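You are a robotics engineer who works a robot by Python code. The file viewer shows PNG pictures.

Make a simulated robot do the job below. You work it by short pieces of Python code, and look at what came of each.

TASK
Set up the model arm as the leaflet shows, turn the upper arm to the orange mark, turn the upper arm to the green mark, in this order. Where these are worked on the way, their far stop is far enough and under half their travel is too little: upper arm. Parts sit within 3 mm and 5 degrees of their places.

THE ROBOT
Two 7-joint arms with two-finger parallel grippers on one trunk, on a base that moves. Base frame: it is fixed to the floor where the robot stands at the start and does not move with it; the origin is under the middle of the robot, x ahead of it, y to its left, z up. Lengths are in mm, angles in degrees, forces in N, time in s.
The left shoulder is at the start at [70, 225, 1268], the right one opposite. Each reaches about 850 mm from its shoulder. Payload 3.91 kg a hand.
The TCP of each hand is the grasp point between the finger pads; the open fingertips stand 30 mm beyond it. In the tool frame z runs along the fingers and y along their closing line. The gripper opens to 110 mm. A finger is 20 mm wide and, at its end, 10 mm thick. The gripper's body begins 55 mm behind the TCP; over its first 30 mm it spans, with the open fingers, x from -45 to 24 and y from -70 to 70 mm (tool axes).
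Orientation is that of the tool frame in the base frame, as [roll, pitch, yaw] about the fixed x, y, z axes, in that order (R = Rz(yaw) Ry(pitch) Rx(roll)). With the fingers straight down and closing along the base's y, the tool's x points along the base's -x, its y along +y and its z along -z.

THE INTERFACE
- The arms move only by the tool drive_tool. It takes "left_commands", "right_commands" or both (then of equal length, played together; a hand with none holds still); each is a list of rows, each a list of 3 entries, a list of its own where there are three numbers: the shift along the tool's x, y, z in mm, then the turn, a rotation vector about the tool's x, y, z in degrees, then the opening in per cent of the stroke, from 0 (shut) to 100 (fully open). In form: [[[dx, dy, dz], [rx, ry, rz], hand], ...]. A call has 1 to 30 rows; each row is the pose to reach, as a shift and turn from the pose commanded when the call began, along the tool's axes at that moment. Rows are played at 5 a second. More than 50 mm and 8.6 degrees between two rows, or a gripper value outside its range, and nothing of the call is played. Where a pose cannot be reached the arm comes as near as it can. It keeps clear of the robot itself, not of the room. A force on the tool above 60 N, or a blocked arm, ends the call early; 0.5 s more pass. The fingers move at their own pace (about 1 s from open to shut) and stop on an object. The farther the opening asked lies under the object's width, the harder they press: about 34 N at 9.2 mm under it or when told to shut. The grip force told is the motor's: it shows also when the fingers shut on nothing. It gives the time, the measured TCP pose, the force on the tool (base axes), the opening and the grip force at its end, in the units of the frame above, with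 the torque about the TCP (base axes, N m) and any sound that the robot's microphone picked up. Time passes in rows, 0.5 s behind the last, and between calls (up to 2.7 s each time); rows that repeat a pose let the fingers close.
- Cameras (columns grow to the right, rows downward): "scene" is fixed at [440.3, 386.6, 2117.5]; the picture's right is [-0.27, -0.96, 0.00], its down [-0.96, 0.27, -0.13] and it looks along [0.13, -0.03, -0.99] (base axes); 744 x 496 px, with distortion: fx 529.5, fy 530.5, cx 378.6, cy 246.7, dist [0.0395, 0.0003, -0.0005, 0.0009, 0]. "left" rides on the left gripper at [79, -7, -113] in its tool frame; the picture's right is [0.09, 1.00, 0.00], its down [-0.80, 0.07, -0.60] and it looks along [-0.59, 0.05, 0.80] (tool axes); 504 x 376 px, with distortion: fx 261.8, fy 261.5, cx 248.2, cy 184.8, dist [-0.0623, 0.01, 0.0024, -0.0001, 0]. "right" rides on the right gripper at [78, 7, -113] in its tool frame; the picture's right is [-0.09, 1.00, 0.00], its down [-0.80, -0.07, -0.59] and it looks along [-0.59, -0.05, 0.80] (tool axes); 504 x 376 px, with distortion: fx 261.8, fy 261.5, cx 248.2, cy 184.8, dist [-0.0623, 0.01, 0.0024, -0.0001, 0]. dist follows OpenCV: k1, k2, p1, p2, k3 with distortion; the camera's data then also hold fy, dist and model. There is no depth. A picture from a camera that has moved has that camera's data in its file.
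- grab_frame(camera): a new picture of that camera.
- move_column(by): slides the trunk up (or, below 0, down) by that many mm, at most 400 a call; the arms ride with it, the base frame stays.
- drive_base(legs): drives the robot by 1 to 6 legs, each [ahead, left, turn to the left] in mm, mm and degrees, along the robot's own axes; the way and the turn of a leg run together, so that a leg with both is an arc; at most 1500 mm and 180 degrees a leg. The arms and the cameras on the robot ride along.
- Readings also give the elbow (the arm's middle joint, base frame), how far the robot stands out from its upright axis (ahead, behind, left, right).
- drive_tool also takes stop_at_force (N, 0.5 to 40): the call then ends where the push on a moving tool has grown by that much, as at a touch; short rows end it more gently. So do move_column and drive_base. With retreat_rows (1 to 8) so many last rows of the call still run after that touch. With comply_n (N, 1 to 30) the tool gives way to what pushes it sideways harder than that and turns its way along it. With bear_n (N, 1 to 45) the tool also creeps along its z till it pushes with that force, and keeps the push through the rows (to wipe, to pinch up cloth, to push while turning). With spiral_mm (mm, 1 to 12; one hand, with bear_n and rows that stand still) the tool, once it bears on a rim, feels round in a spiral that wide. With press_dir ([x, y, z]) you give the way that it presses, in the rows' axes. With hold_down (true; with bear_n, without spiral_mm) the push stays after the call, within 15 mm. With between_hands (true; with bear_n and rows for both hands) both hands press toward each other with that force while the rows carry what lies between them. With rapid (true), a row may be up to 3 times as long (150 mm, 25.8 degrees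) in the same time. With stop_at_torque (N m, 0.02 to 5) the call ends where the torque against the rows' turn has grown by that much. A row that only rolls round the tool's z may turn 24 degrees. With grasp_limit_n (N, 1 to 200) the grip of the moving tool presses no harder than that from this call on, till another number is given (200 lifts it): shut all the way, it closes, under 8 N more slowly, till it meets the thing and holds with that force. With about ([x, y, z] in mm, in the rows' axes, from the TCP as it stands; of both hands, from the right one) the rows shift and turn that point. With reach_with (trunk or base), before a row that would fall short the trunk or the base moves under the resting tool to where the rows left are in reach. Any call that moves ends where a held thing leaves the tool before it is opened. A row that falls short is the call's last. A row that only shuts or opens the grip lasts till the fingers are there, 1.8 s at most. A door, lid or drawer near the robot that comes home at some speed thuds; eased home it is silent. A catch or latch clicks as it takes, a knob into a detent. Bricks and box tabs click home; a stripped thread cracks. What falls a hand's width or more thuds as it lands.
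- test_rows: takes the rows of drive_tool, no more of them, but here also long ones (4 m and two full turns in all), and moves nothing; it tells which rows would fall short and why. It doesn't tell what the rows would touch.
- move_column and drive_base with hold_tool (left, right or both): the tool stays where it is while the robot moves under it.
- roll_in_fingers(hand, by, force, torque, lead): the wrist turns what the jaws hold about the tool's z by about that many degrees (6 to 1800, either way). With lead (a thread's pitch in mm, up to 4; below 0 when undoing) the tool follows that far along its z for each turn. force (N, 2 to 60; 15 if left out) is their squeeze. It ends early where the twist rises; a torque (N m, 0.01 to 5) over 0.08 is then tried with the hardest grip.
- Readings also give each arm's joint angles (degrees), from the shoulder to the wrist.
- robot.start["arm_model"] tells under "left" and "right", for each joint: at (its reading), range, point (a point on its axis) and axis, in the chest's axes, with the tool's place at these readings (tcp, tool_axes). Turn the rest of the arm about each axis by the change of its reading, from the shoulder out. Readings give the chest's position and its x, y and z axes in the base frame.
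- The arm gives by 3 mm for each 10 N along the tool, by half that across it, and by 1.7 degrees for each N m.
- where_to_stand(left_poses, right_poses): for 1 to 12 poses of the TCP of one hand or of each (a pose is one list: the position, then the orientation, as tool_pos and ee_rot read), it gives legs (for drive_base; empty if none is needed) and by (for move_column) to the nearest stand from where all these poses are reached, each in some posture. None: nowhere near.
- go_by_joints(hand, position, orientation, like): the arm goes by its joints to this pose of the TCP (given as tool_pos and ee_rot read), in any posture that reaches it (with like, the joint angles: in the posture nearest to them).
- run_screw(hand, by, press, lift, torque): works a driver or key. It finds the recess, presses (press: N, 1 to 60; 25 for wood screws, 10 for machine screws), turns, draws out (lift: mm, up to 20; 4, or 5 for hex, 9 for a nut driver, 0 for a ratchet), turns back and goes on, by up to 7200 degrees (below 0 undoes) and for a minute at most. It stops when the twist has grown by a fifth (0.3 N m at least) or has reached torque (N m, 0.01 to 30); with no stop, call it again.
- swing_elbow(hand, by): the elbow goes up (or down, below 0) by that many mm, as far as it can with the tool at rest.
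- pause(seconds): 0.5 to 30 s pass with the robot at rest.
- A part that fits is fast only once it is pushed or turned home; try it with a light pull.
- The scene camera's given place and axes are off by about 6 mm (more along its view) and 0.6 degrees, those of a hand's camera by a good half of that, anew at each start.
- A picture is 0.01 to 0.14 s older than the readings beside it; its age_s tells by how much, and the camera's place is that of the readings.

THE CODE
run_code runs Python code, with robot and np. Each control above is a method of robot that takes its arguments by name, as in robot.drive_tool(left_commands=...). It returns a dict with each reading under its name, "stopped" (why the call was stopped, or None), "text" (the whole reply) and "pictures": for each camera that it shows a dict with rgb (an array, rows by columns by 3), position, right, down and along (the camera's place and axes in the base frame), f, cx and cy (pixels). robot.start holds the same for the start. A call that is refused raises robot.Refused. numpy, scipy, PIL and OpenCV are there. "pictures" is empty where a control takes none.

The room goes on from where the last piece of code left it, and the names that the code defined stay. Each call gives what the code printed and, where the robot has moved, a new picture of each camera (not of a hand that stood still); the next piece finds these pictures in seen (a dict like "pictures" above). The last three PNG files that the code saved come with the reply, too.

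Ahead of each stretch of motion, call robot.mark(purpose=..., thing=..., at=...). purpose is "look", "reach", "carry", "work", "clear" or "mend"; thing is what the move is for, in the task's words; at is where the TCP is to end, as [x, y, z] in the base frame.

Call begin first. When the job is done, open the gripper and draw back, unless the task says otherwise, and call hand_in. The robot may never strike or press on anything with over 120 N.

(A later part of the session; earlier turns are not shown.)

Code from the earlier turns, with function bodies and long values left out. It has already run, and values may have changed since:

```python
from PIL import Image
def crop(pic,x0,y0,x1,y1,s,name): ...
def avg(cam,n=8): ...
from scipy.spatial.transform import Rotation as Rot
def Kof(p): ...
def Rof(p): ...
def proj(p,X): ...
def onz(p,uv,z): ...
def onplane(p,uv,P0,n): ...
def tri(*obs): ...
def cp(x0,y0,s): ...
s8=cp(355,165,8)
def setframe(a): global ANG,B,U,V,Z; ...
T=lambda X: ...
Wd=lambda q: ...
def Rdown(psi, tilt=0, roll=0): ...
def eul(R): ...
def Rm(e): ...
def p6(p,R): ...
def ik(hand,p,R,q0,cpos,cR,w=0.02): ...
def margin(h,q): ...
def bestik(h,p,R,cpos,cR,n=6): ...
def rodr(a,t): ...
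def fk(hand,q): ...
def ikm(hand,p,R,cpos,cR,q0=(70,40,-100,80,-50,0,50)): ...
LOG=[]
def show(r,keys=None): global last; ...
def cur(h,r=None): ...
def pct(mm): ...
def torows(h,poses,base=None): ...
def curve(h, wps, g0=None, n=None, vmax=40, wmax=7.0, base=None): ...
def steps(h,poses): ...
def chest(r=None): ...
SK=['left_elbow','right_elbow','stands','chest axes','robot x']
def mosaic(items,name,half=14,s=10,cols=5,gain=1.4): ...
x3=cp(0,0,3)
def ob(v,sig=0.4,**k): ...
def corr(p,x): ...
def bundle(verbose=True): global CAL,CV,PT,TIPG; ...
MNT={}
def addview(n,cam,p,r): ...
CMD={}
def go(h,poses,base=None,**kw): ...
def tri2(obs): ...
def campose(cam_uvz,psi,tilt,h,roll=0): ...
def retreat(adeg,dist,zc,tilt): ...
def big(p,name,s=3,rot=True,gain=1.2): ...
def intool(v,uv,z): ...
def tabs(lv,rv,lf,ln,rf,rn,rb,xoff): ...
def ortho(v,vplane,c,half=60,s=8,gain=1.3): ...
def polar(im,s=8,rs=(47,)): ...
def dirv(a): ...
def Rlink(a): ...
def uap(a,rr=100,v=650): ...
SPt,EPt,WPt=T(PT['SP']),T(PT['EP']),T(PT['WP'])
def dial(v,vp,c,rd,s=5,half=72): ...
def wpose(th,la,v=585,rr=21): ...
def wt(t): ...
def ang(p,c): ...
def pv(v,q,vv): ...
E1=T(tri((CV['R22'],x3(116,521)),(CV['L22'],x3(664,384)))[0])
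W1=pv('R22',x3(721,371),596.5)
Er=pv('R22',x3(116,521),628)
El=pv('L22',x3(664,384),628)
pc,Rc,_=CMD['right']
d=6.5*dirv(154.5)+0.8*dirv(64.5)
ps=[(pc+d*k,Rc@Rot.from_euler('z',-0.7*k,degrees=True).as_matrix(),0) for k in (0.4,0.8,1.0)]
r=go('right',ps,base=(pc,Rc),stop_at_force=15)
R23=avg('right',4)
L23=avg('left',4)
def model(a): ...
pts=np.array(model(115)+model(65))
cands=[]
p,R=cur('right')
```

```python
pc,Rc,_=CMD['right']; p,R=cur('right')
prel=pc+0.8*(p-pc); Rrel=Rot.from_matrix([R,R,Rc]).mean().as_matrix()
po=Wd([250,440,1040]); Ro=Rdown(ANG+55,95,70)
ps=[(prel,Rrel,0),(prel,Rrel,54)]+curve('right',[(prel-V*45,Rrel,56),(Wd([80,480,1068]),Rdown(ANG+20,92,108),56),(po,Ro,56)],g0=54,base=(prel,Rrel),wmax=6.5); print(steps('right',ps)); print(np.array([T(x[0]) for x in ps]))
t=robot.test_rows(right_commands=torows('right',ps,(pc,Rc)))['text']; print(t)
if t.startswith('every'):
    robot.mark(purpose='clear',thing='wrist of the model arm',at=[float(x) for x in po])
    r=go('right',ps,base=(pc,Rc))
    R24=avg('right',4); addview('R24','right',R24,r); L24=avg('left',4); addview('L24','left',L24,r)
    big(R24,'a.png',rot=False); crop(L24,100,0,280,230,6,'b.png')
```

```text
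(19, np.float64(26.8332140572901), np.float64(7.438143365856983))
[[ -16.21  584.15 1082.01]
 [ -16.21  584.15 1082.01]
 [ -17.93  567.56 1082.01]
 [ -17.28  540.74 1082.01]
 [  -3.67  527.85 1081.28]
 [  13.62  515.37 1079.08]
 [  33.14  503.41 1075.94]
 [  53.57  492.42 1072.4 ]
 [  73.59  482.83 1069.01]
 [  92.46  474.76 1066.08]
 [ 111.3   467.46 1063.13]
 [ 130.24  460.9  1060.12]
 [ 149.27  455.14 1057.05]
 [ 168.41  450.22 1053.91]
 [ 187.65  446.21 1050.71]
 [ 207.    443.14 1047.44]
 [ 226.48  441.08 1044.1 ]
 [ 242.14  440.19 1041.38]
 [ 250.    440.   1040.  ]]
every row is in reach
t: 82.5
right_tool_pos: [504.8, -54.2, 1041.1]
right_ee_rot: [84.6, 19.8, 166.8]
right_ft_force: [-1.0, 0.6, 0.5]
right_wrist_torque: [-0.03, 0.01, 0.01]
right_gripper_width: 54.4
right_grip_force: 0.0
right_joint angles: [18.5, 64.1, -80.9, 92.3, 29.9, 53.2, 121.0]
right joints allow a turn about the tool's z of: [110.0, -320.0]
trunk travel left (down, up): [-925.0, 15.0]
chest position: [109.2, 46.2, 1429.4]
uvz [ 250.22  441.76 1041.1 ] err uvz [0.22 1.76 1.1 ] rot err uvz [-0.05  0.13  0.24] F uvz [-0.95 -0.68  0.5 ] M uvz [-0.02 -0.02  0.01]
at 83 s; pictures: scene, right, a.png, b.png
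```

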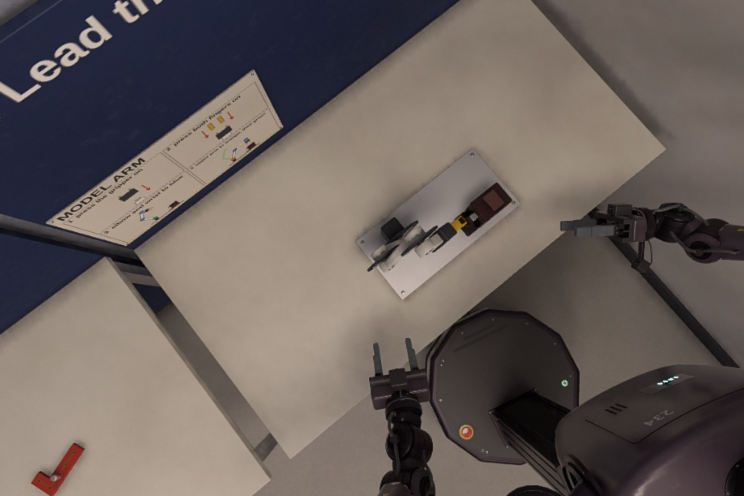

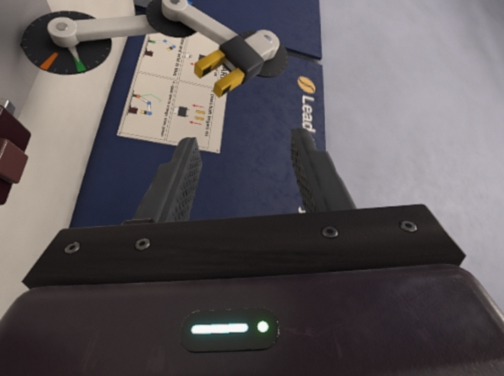

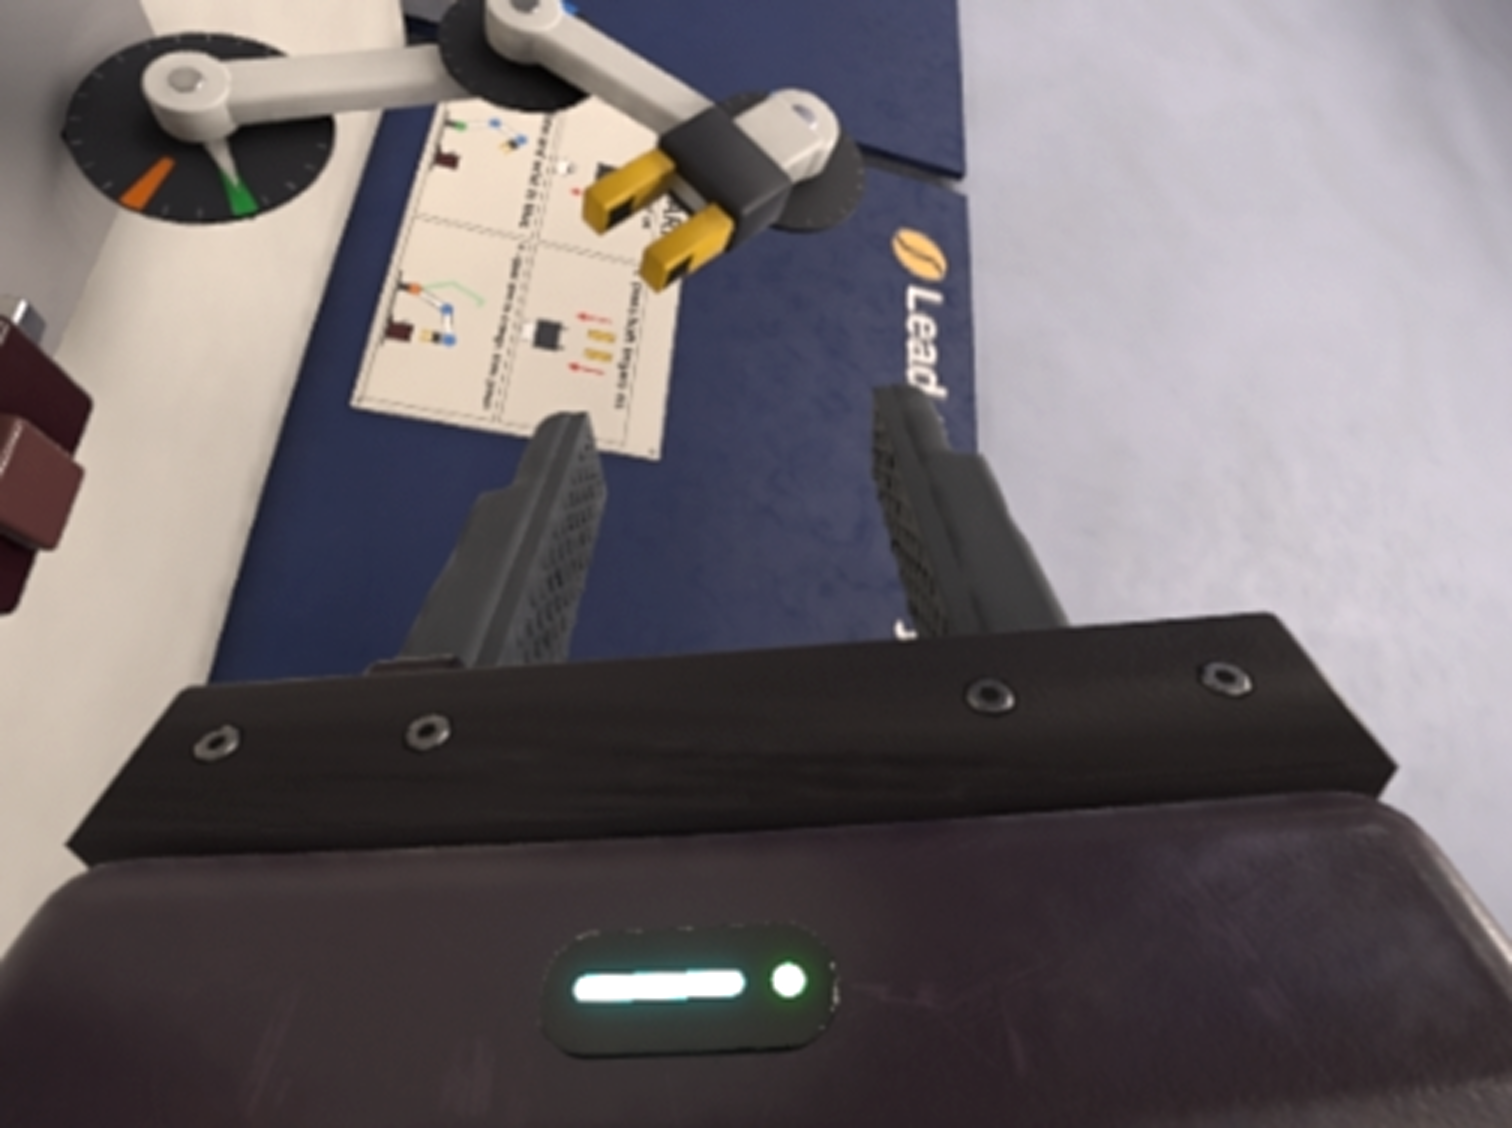

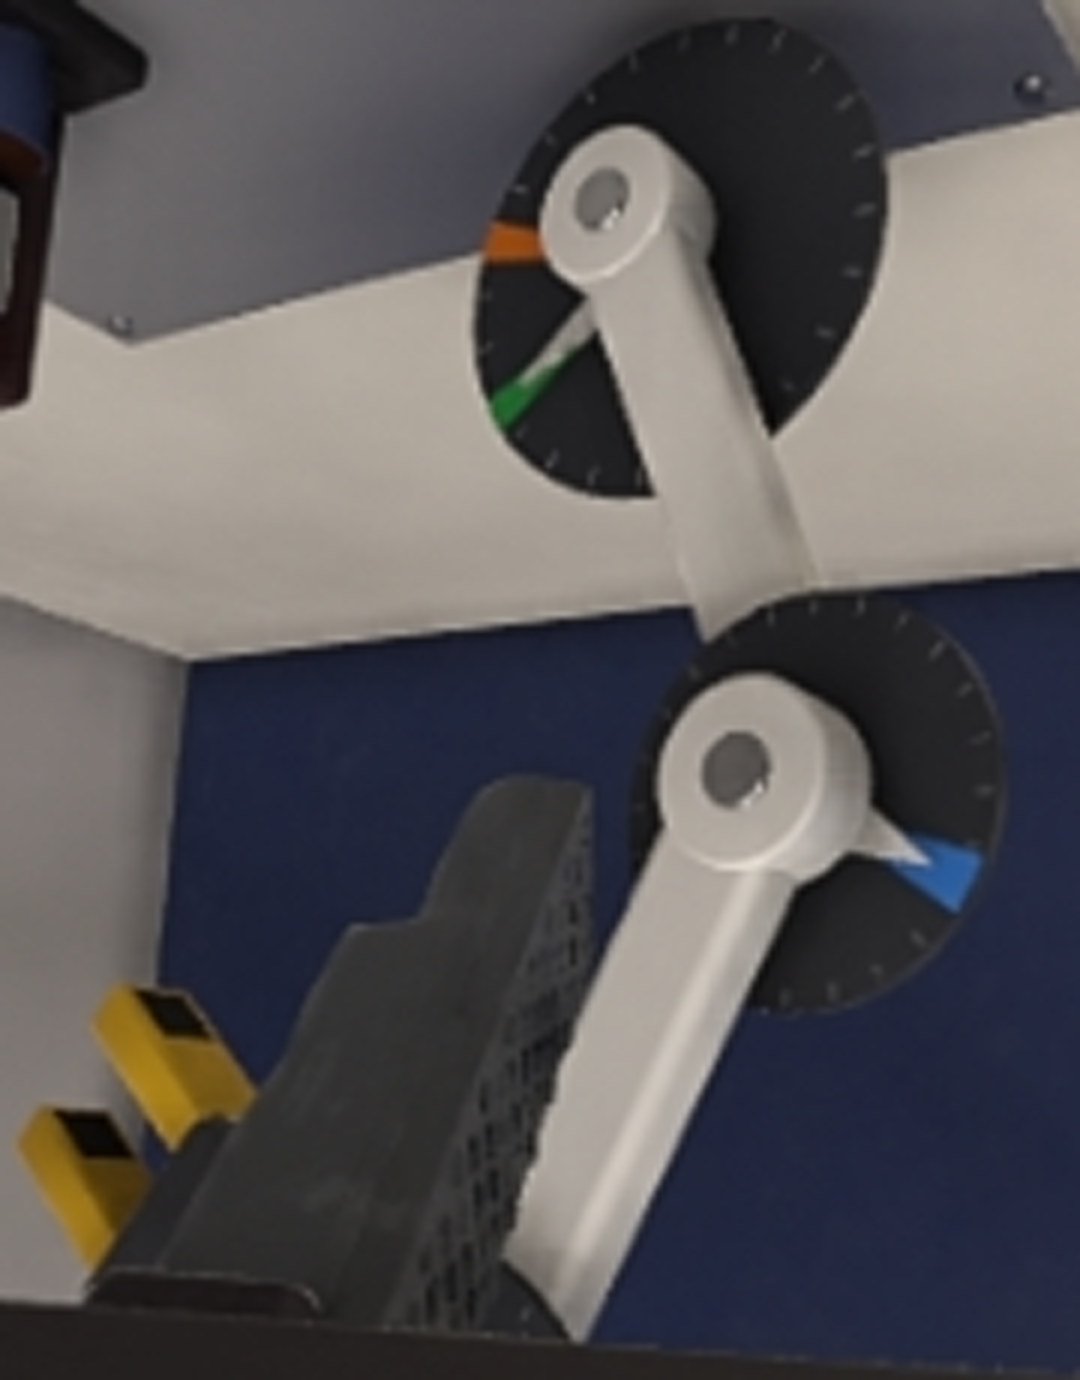

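```python
robot.mark(purpose='reach',thing='upper arm',at=[float(x) for x in uap(116)])
r=robot.move_column(by=-130); show(r,SK)
R25=avg('right',4); addview('R25','right',R25,r)
ps=curve('left',[(Wd([-85,560,886]),Rdown(ANG-4,86,-23),56),(uap(116,v=605),Rlink(116),56)]); print(steps('left',ps))
ext=[(uap(116),Rlink(116),56),(uap(90),Rlink(90),56),(uap(60),Rlink(60),56),(uap(120),Rlink(120),56)]
t=robot.test_rows(left_commands=torows('left',ps+ext))['text']; print(t)
if t.startswith('every'):
    r=go('left',ps)
    R26=avg('right',4); addview('R26','right',R26,r); L26=avg('left',4); addview('L26','left',L26,r)
    big(L26,'a.png',rot=False); big(R26,'b.png',rot=False)
```

```text
t: 84.6
left_tool_pos: [358.3, 386.2, 882.9]
left_ee_rot: [-179.2, 53.0, 174.3]
left_ft_force: [-0.5, 0.4, -0.7]
left_wrist_torque: [0.05, 0.02, 0.02]
left_gripper_width: 56.1
left_grip_force: 0.0
left_joint angles: [55.6, 87.1, -139.5, 125.1, 46.7, -14.4, 55.3]
right_tool_pos: [504.9, -55.2, 910.3]
right_ee_rot: [84.6, 19.9, 166.8]
right_ft_force: [0.6, -0.3, -0.6]
right_wrist_torque: [0.01, -0.02, 0.01]
right_gripper_width: 54.4
right_grip_force: 0.0
right_joint angles: [18.4, 64.0, -80.9, 92.1, 29.9, 53.3, 120.9]
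trunk travel left (down, up): [-795.0, 145.0]
chest position: [107.5, 44.9, 1300.8]
(12, np.float64(27.16750334371112), np.float64(6.5020393740812725))
every row is in reach
t: 87.5
left_tool_pos: [530.4, 299.9, 887.5]
left_ee_rot: [-89.9, 64.0, -66.7]
left_ft_force: [1.0, 0.2, 0.1]
left_wrist_torque: [0.0, -0.02, -0.01]
left_gripper_width: 56.1
left_grip_force: 0.1
left_joint angles: [-1.4, 25.1, -62.3, 88.3, 74.9, -3.8, 52.4]
left joints allow a turn about the tool's z of: [220.0, -150.0]
trunk travel left (down, up): [-795.0, 145.0]
chest position: [108.1, 43.9, 1298.5]
uvz [-64.59 605.88 887.5 ] err uvz [0.9  0.88 1.25] rot err uvz [ 0.04 -0.   -0.19] F uvz [0.21 1.   0.1 ] M uvz [ 0.02 -0.01 -0.01]
at 87 s; pictures: scene, right, left, a.png, b.png
```

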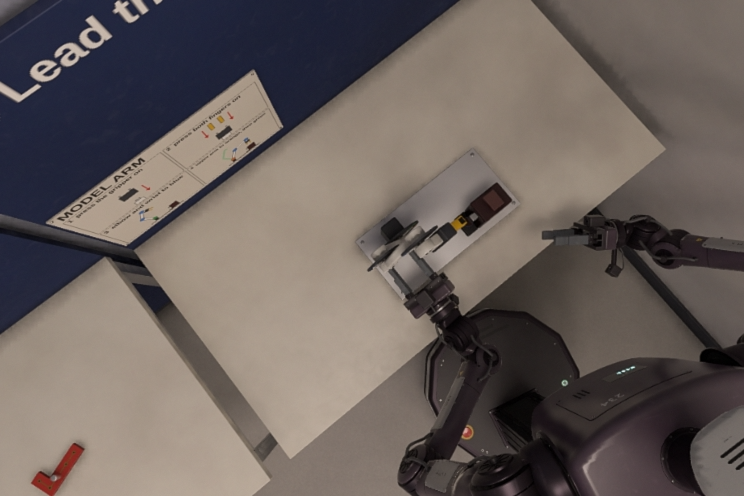

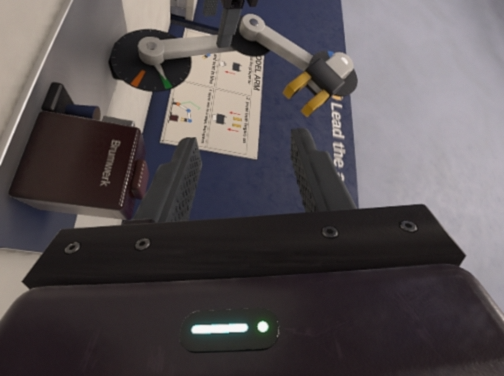

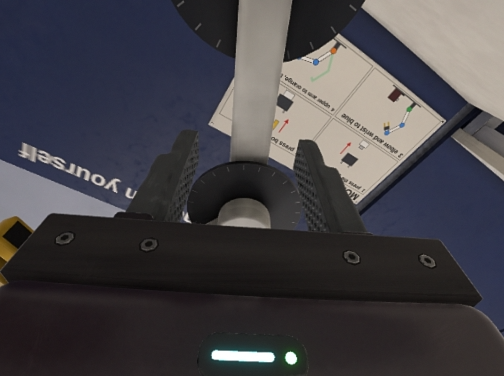

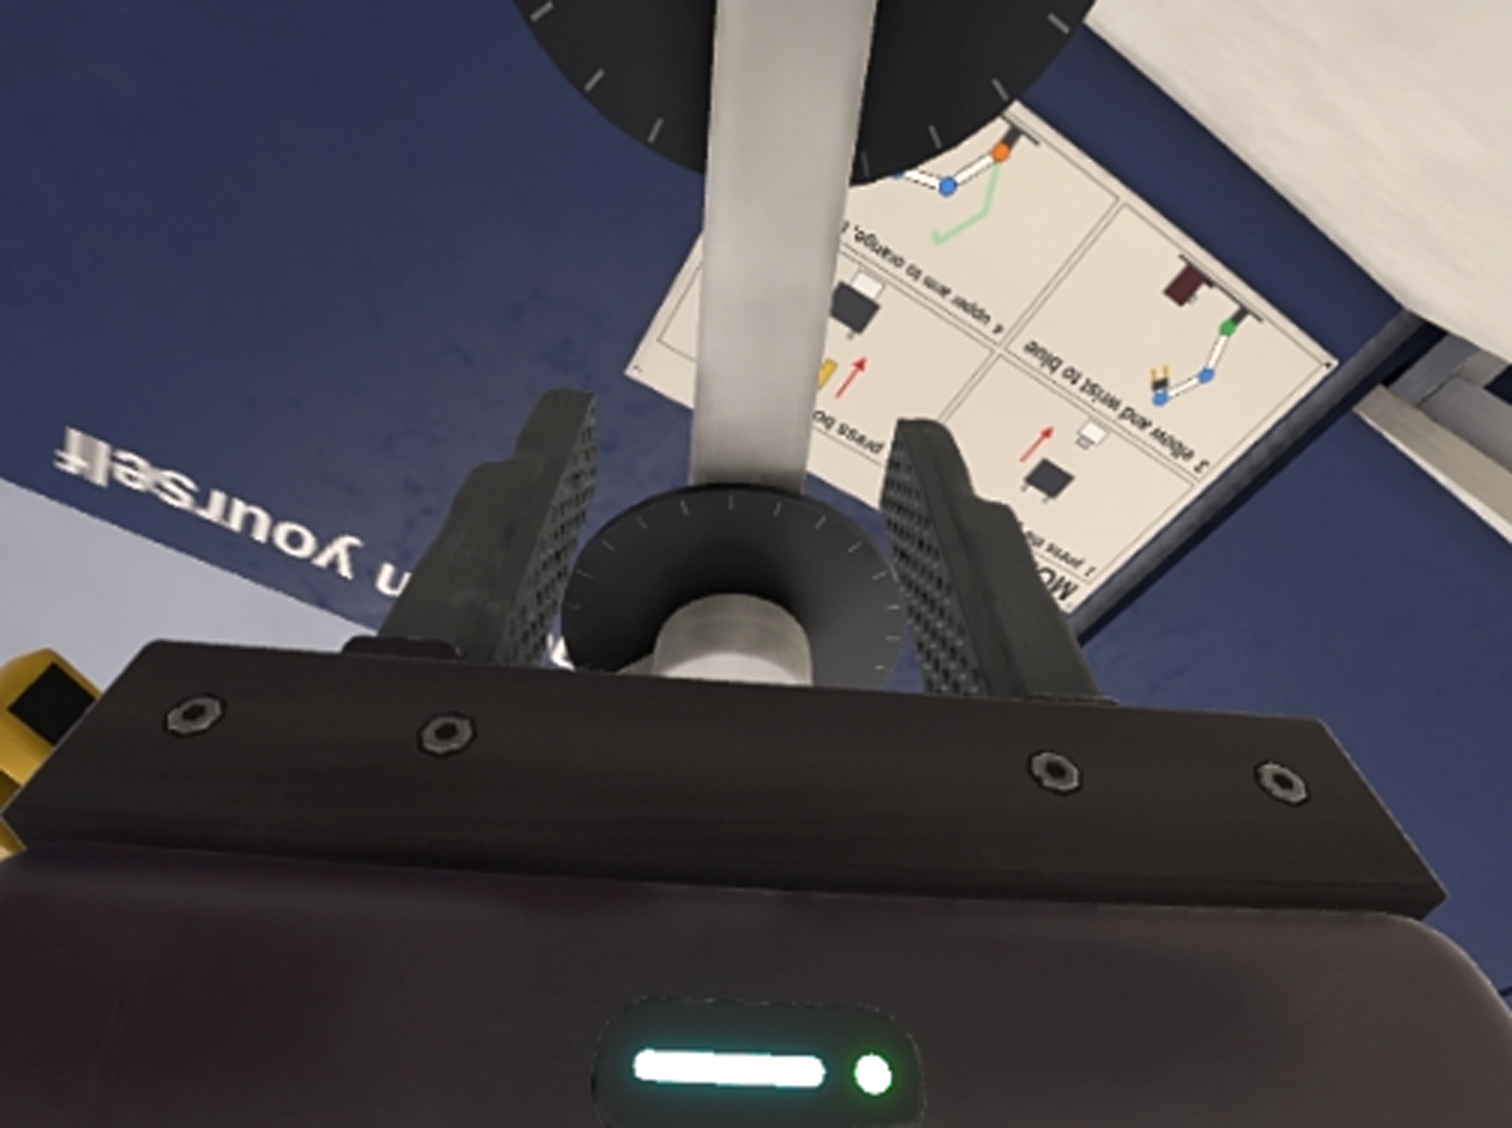

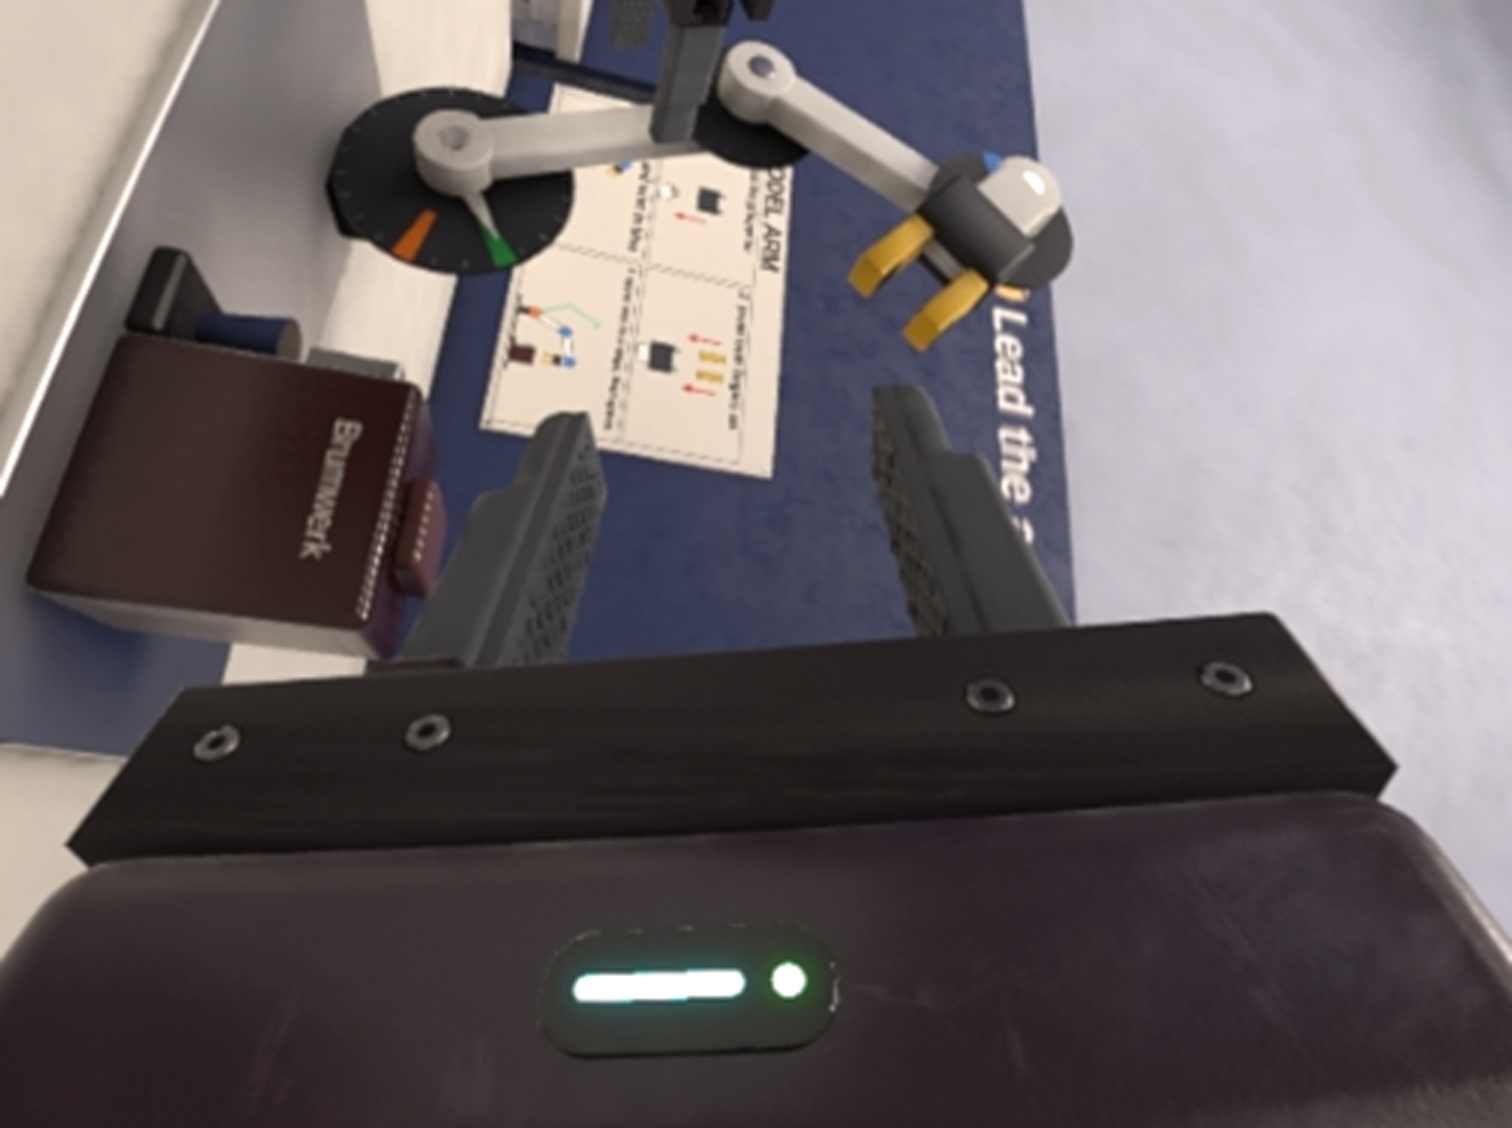

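```python
for q in [(716,5),(878,5),(691,480),(805,488),(745,484)]:
    X=pv('L26',x3(*q),661); d=Wd(X)-uap(116,0); print(d@dirv(116),d@dirv(206))
X,e=tri((CV['sc0'],s8(1108,282)),(CV['R6'],(144,67)),(CV['L3'],x3(130,343))); print('machine top',T(X),e)
Sp=pv('R26',x3(452,137),658.2); Ep=pv('R26',x3(761,66),628); Wp=pv('R26',x3(1035,183),596.5); print(Sp,Ep,Wp,ang(Ep,Sp),ang(Wp,Ep))
print('orange',[ang(pv('R26',x3(*q),685),Sp) for q in [(391,254),(412,263)]],'green',[ang(pv('R26',x3(*q),685),Sp) for q in [(497,267),(517,262)]],'ptr',ang(pv('R26',x3(497,237),681),Sp))
print('finger tips',pv('R26',x3(866,281),607),pv('R26',x3(920,335),607))
```

```text
28.02869284334244 -12.713052888654419
25.443669755641107 15.299324122901396
124.87734108682692 -12.324846420206017
124.56772560088848 15.314860423173318
124.79965938431185 0.7368457456700023
machine top [211.01 605.37 840.19] [1.02 1.27 1.49]
[-22.02 658.2  795.49] [-96.38 628.   948.91] [ -32.09  596.5  1097.28] 115.86094634656341 66.57147849054654
orange [np.float64(-18.935011640016235), np.float64(-8.520849740264099)] green [np.float64(30.716578510114584), np.float64(40.66618313403507)] ptr 37.487199831777616
finger tips [  51.5   607.   1005.23] [  74.98  607.   1033.48]
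at 87 s; pictures: none, as the robot has not moved
```

```python
off=1.0*dirv(206)
def ua(a,g=0): return (uap(a,98,650)+off,Rlink(a),g)
pg_,Rg_,_=ua(116)
r=go('left',curve('left',[(pg_,Rg_,44)],n=5)+[(pg_,Rg_,0)])
F=np.linalg.norm(r['left_ft_force'])
if 22<r['left_gripper_width']<32 and F<12 and not r['stopped']:
    robot.mark(purpose='work',thing='upper arm to the orange mark',at=[float(x) for x in ua(65)[0]])
    ps=[ua(a) for a in [115,113]+list(np.linspace(110,67.5,16))+[65.5,64.3]]
    r=go('left',ps,base=CMD['left'][:2],stop_at_force=35)
R27=avg('right',4); addview('R27','right',R27,r); L27=avg('left',4); addview('L27','left',L27,r)
big(R27,'a.png',rot=False)
```

```text
t: 89.7
left_tool_pos: [569.4, 316.5, 881.3]
left_ee_rot: [-89.3, 64.1, -65.9]
left_ft_force: [-1.4, 0.6, 0.2]
left_wrist_torque: [-0.07, -0.1, 0.02]
left_gripper_width: 27.6
left_grip_force: 34.2
left_joint angles: [1.9, 22.7, -57.7, 82.2, 69.0, -3.7, 55.0]
left joints allow a turn about the tool's z of: [230.0, -150.0]
trunk travel left (down, up): [-795.0, 145.0]
chest position: [106.9, 43.8, 1299.8]
uvz [-64.33 648.27 881.3 ] err uvz [ 1.18 -1.73 -2.71] rot err uvz [0.31 0.1  0.07] F uvz [-1.11 -1.05  0.2 ] M uvz [ 0.06 -0.1   0.02]
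t: 94.1
left_tool_pos: [602.4, 241.3, 883.1]
left_ee_rot: [90.2, 65.0, 113.8]
left_ft_force: [-6.0, 4.2, 1.7]
left_wrist_torque: [-0.42, 0.02, -0.18]
left_gripper_width: 27.6
left_grip_force: 34.7
left_joint angles: [9.3, 10.6, -64.3, 71.6, 73.5, -6.6, 1.2]
left joints allow a turn about the tool's z of: [180.0, -190.0]
trunk travel left (down, up): [-795.0, 145.0]
chest position: [106.5, 44.5, 1299.2]
uvz [ 17.79 648.69 883.1 ] err uvz [-2.16 -1.31 -1.14] rot err uvz [-0.08 -0.7   0.22] F uvz [-6.24 -3.84  1.7 ] M uvz [-0.19 -0.38 -0.18]
at 94 s; pictures: scene, left, a.png
```

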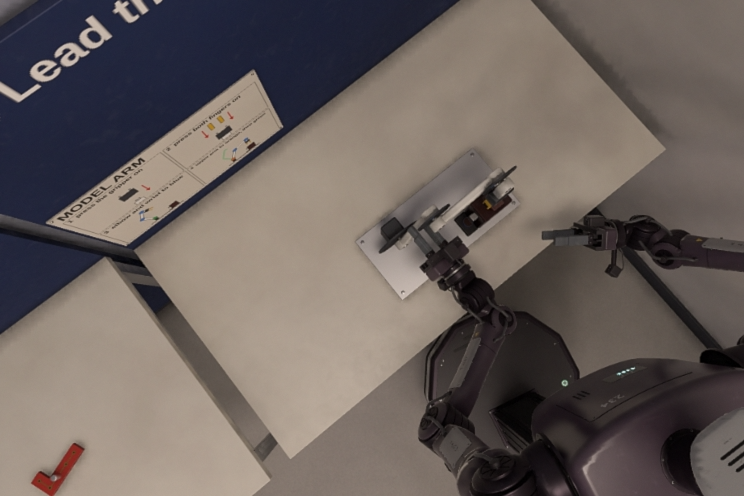

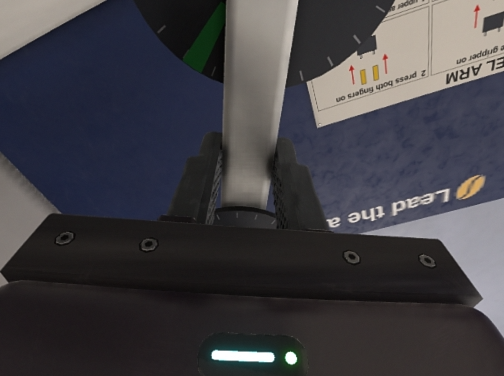

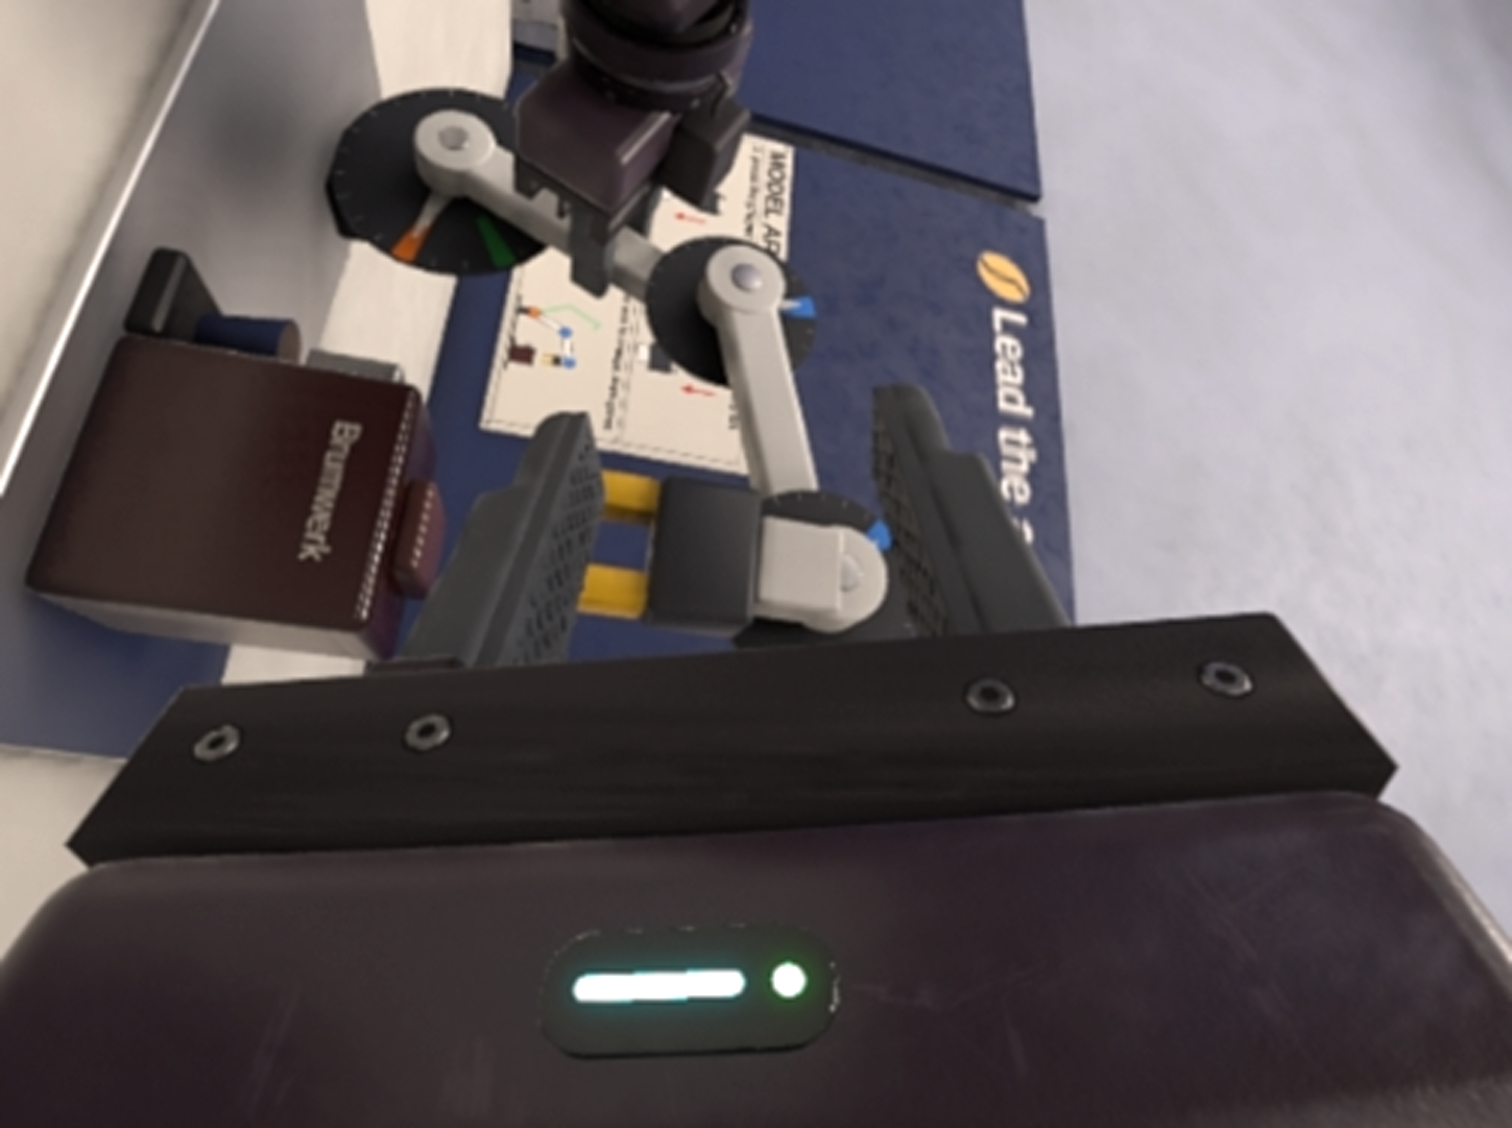

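```python
Sp=pv('R27',x3(453,138),658.2); Ep=pv('R27',x3(747,277),628); Wp=pv('R27',x3(843,573),596.5); print(Sp,Ep,Wp,ang(Ep,Sp),ang(Wp,Ep))
Image.fromarray(np.hstack([dial('R27',685,Sp[[0,2]],66),dial('R27',653,Ep[[0,2]],46)])).save('a.png')
Image.fromarray(ortho('R27',596.5,[150,900],half=130,s=4)).save('b.png')
```

```text
[-22.46 658.2  794.37] [ 47.44 628.   949.71] [202.26 596.5  992.24] 65.77287055216013 15.361312483406474
at 94 s; pictures: a.png, b.png
```

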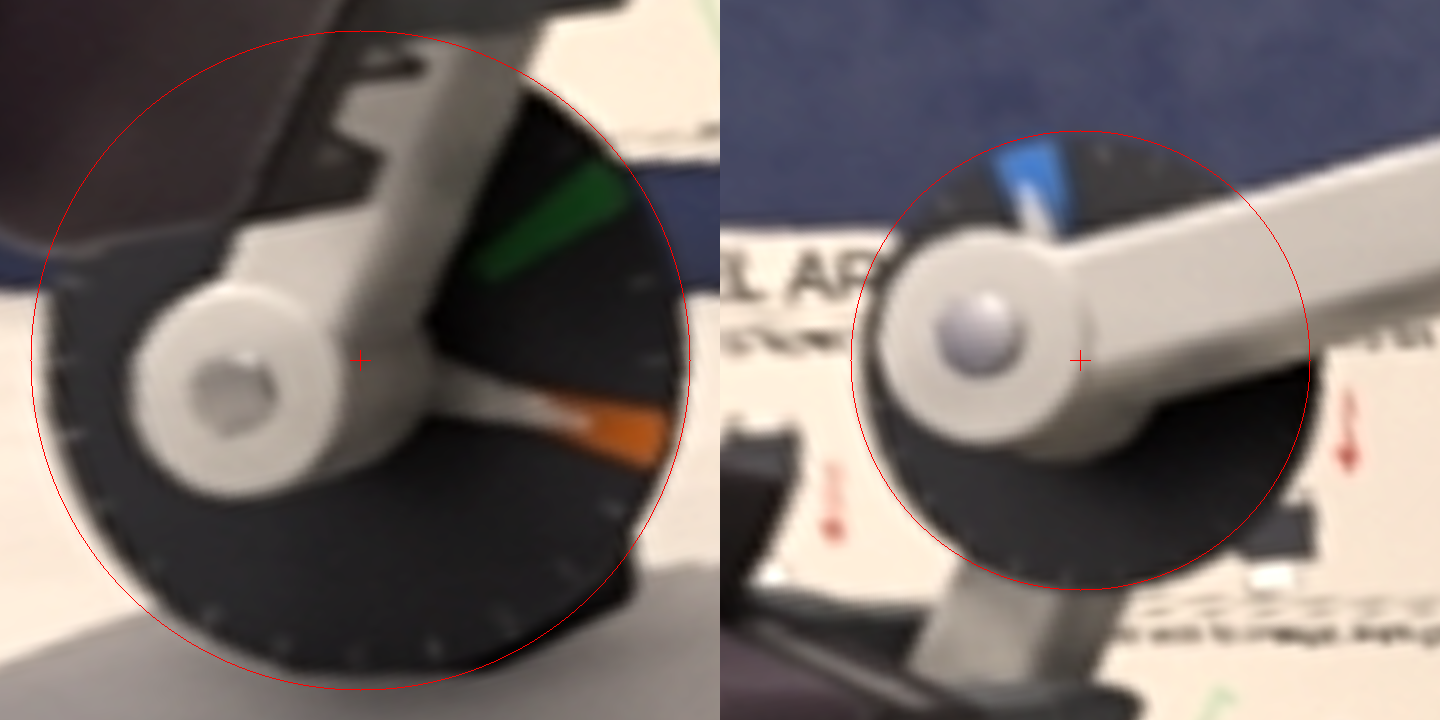

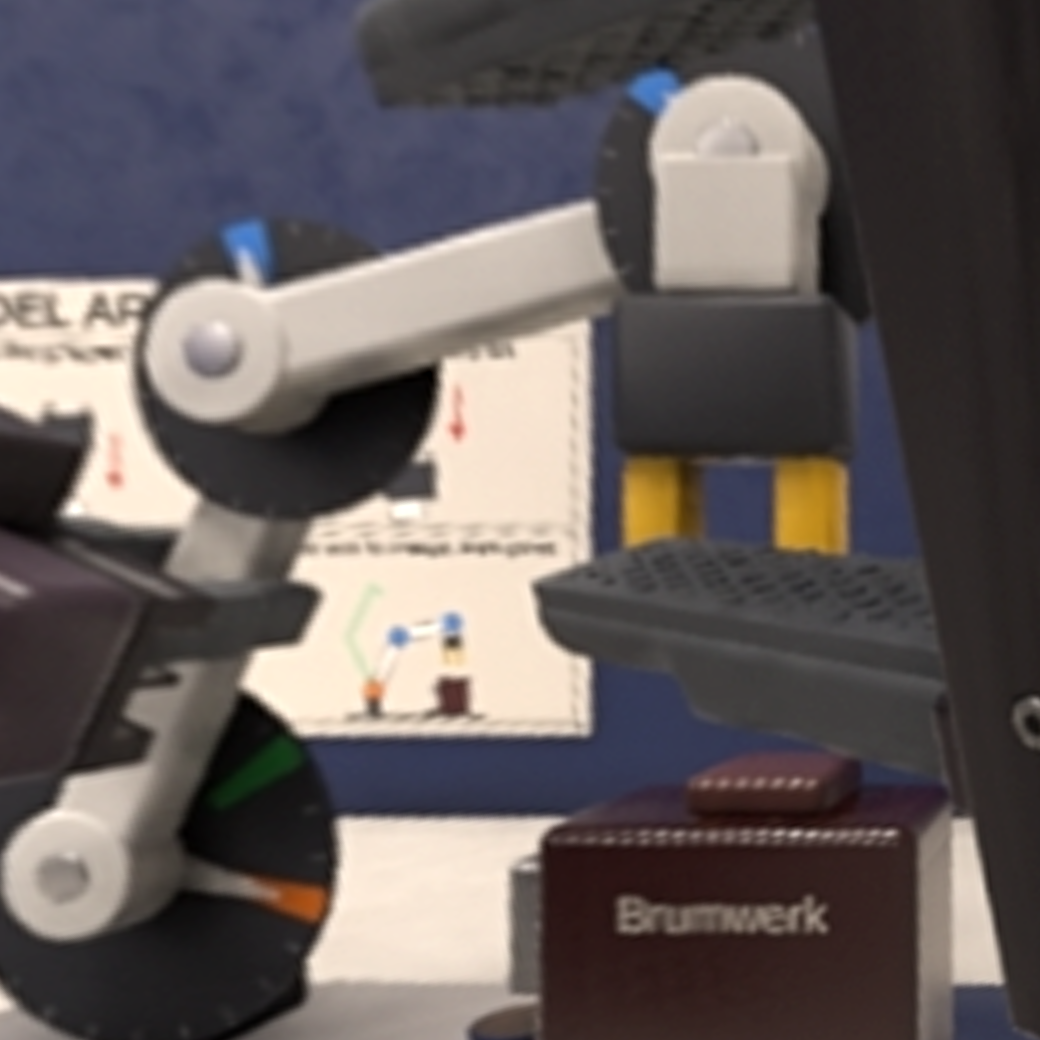

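```python
ps=[ua(a) for a in (63.3,62.3,61.3,60.5)]
r=go('left',ps,base=CMD['left'][:2],stop_at_force=6)
R28=avg('right',4); addview('R28','right',R28,r); L28=avg('left',4); addview('L28','left',L28,r)
big(R28,'a.png',rot=False); Image.fromarray(dial('R28',685,Sp[[0,2]],66)).save('b.png')
```

```text
t: 95.3
left_tool_pos: [605.0, 235.7, 880.2]
left_ee_rot: [89.9, 61.2, 113.5]
left_ft_force: [-5.2, 4.6, 2.7]
left_wrist_torque: [-0.36, 0.13, -0.12]
left_gripper_width: 27.8
left_grip_force: 34.5
left_joint angles: [8.2, 8.7, -61.8, 70.4, 71.8, -4.1, -3.2]
left joints allow a turn about the tool's z of: [170.0, -170.0]
trunk travel left (down, up): [-795.0, 145.0]
chest position: [106.5, 44.3, 1299.4]
uvz [ 23.96 648.85 880.2 ] err uvz [-1.75 -1.15 -1.03] rot err uvz [ 0.05 -0.7   0.19] F uvz [-6.29 -2.95  2.7 ] M uvz [-0.26 -0.28 -0.12]
at 95 s; pictures: scene, left, a.png, b.png
```

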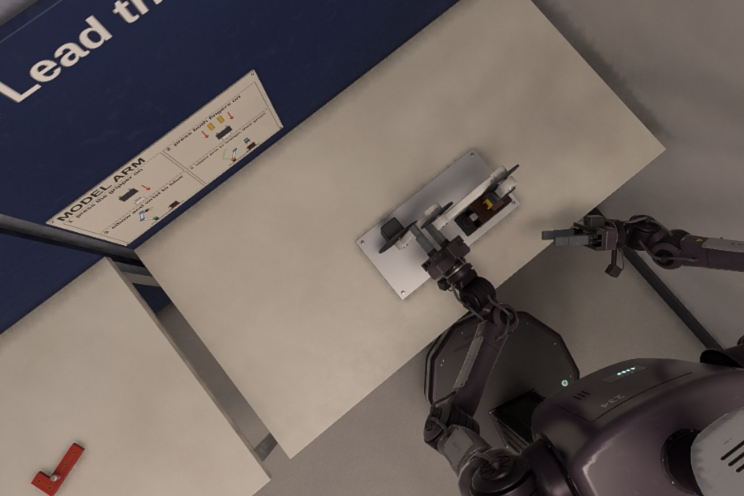

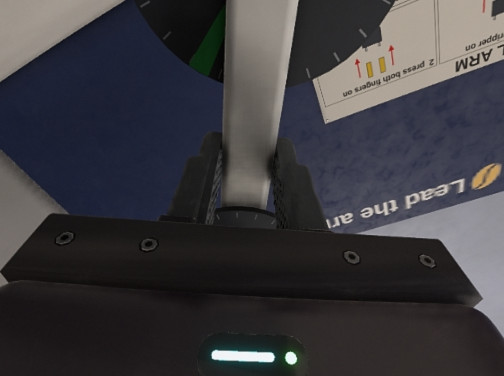

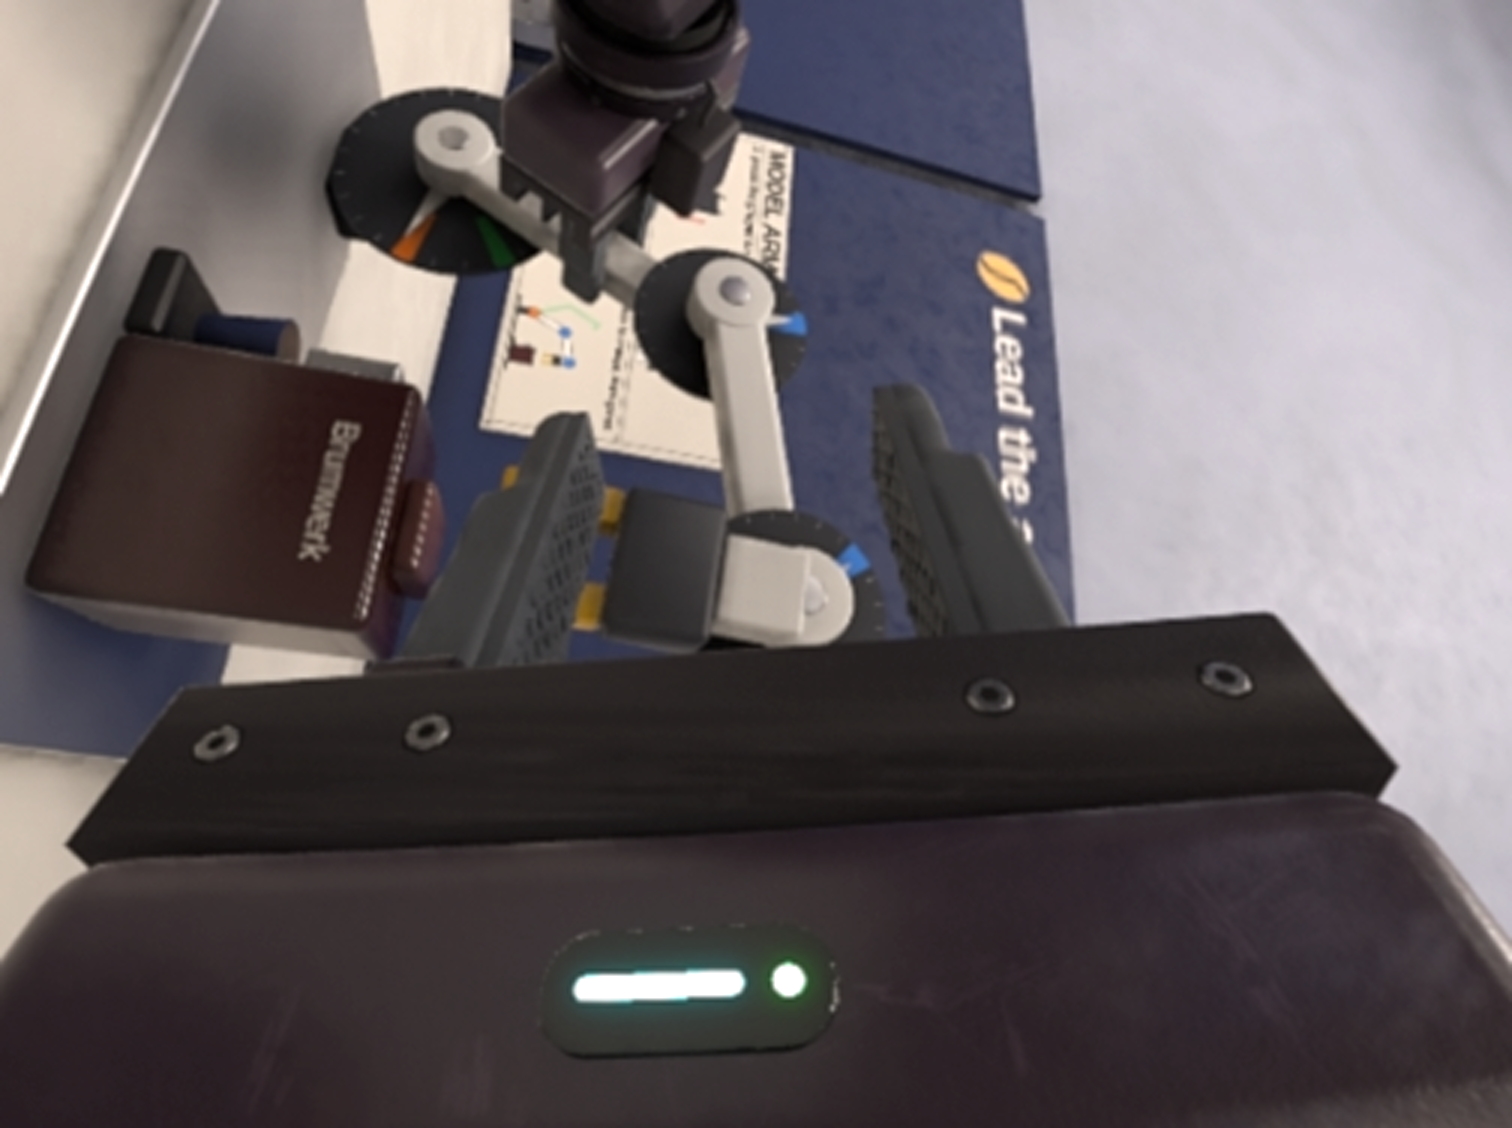

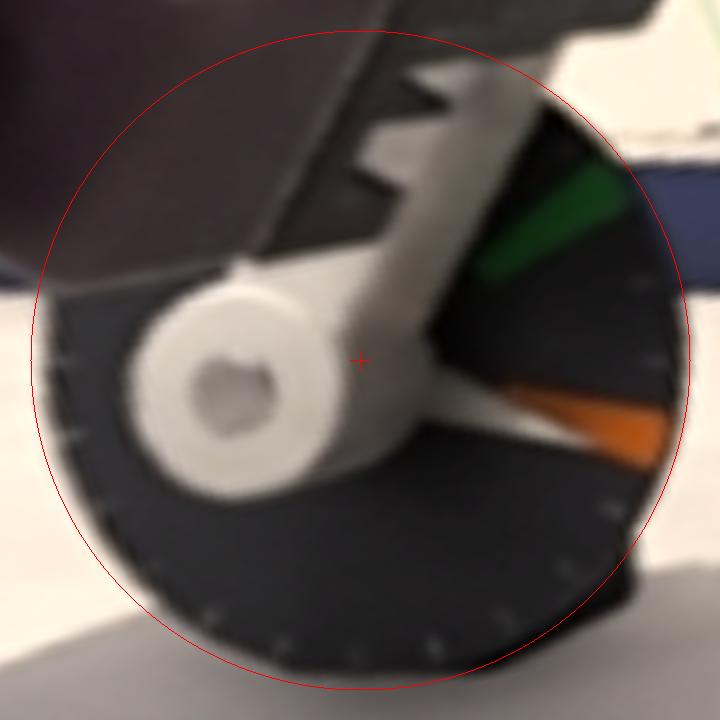

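```python
robot.mark(purpose='work',thing='upper arm to the green mark',at=[float(x) for x in ua(115)[0]])
ps=[ua(a) for a in [61.5,63.5]+list(np.linspace(66,113.3,18))+[115.3,116.5]]
r=go('left',ps,base=CMD['left'][:2],stop_at_force=38)
R29=avg('right',4); addview('R29','right',R29,r); L29=avg('left',4); addview('L29','left',L29,r)
big(R29,'a.png',rot=False); Image.fromarray(np.hstack([dial('R29',685,Sp[[0,2]],66),dial('R26',685,pv('R26',x3(452,137),658.2)[[0,2]],66)])).save('b.png')
```

```text
t: 100.2
left_tool_pos: [571.1, 312.8, 884.0]
left_ee_rot: [-89.8, 64.4, -66.7]
left_ft_force: [3.2, -9.5, 4.6]
left_wrist_torque: [0.57, 0.23, 0.04]
left_gripper_width: 28.7
left_grip_force: 33.7
left_joint angles: [-2.9, 19.3, -49.4, 84.3, 62.8, 1.1, 50.3]
left joints allow a turn about the tool's z of: [230.0, -150.0]
trunk travel left (down, up): [-795.0, 145.0]
chest position: [108.6, 42.6, 1301.1]
uvz [-60.26 648.36 884.  ] err uvz [ 6.01 -1.64  0.36] rot err uvz [ 0.09  0.9  -0.28] F uvz [ 9.99 -0.84  4.6 ] M uvz [0.02 0.61 0.04]
at 100 s; pictures: scene, left, a.png, b.png
```

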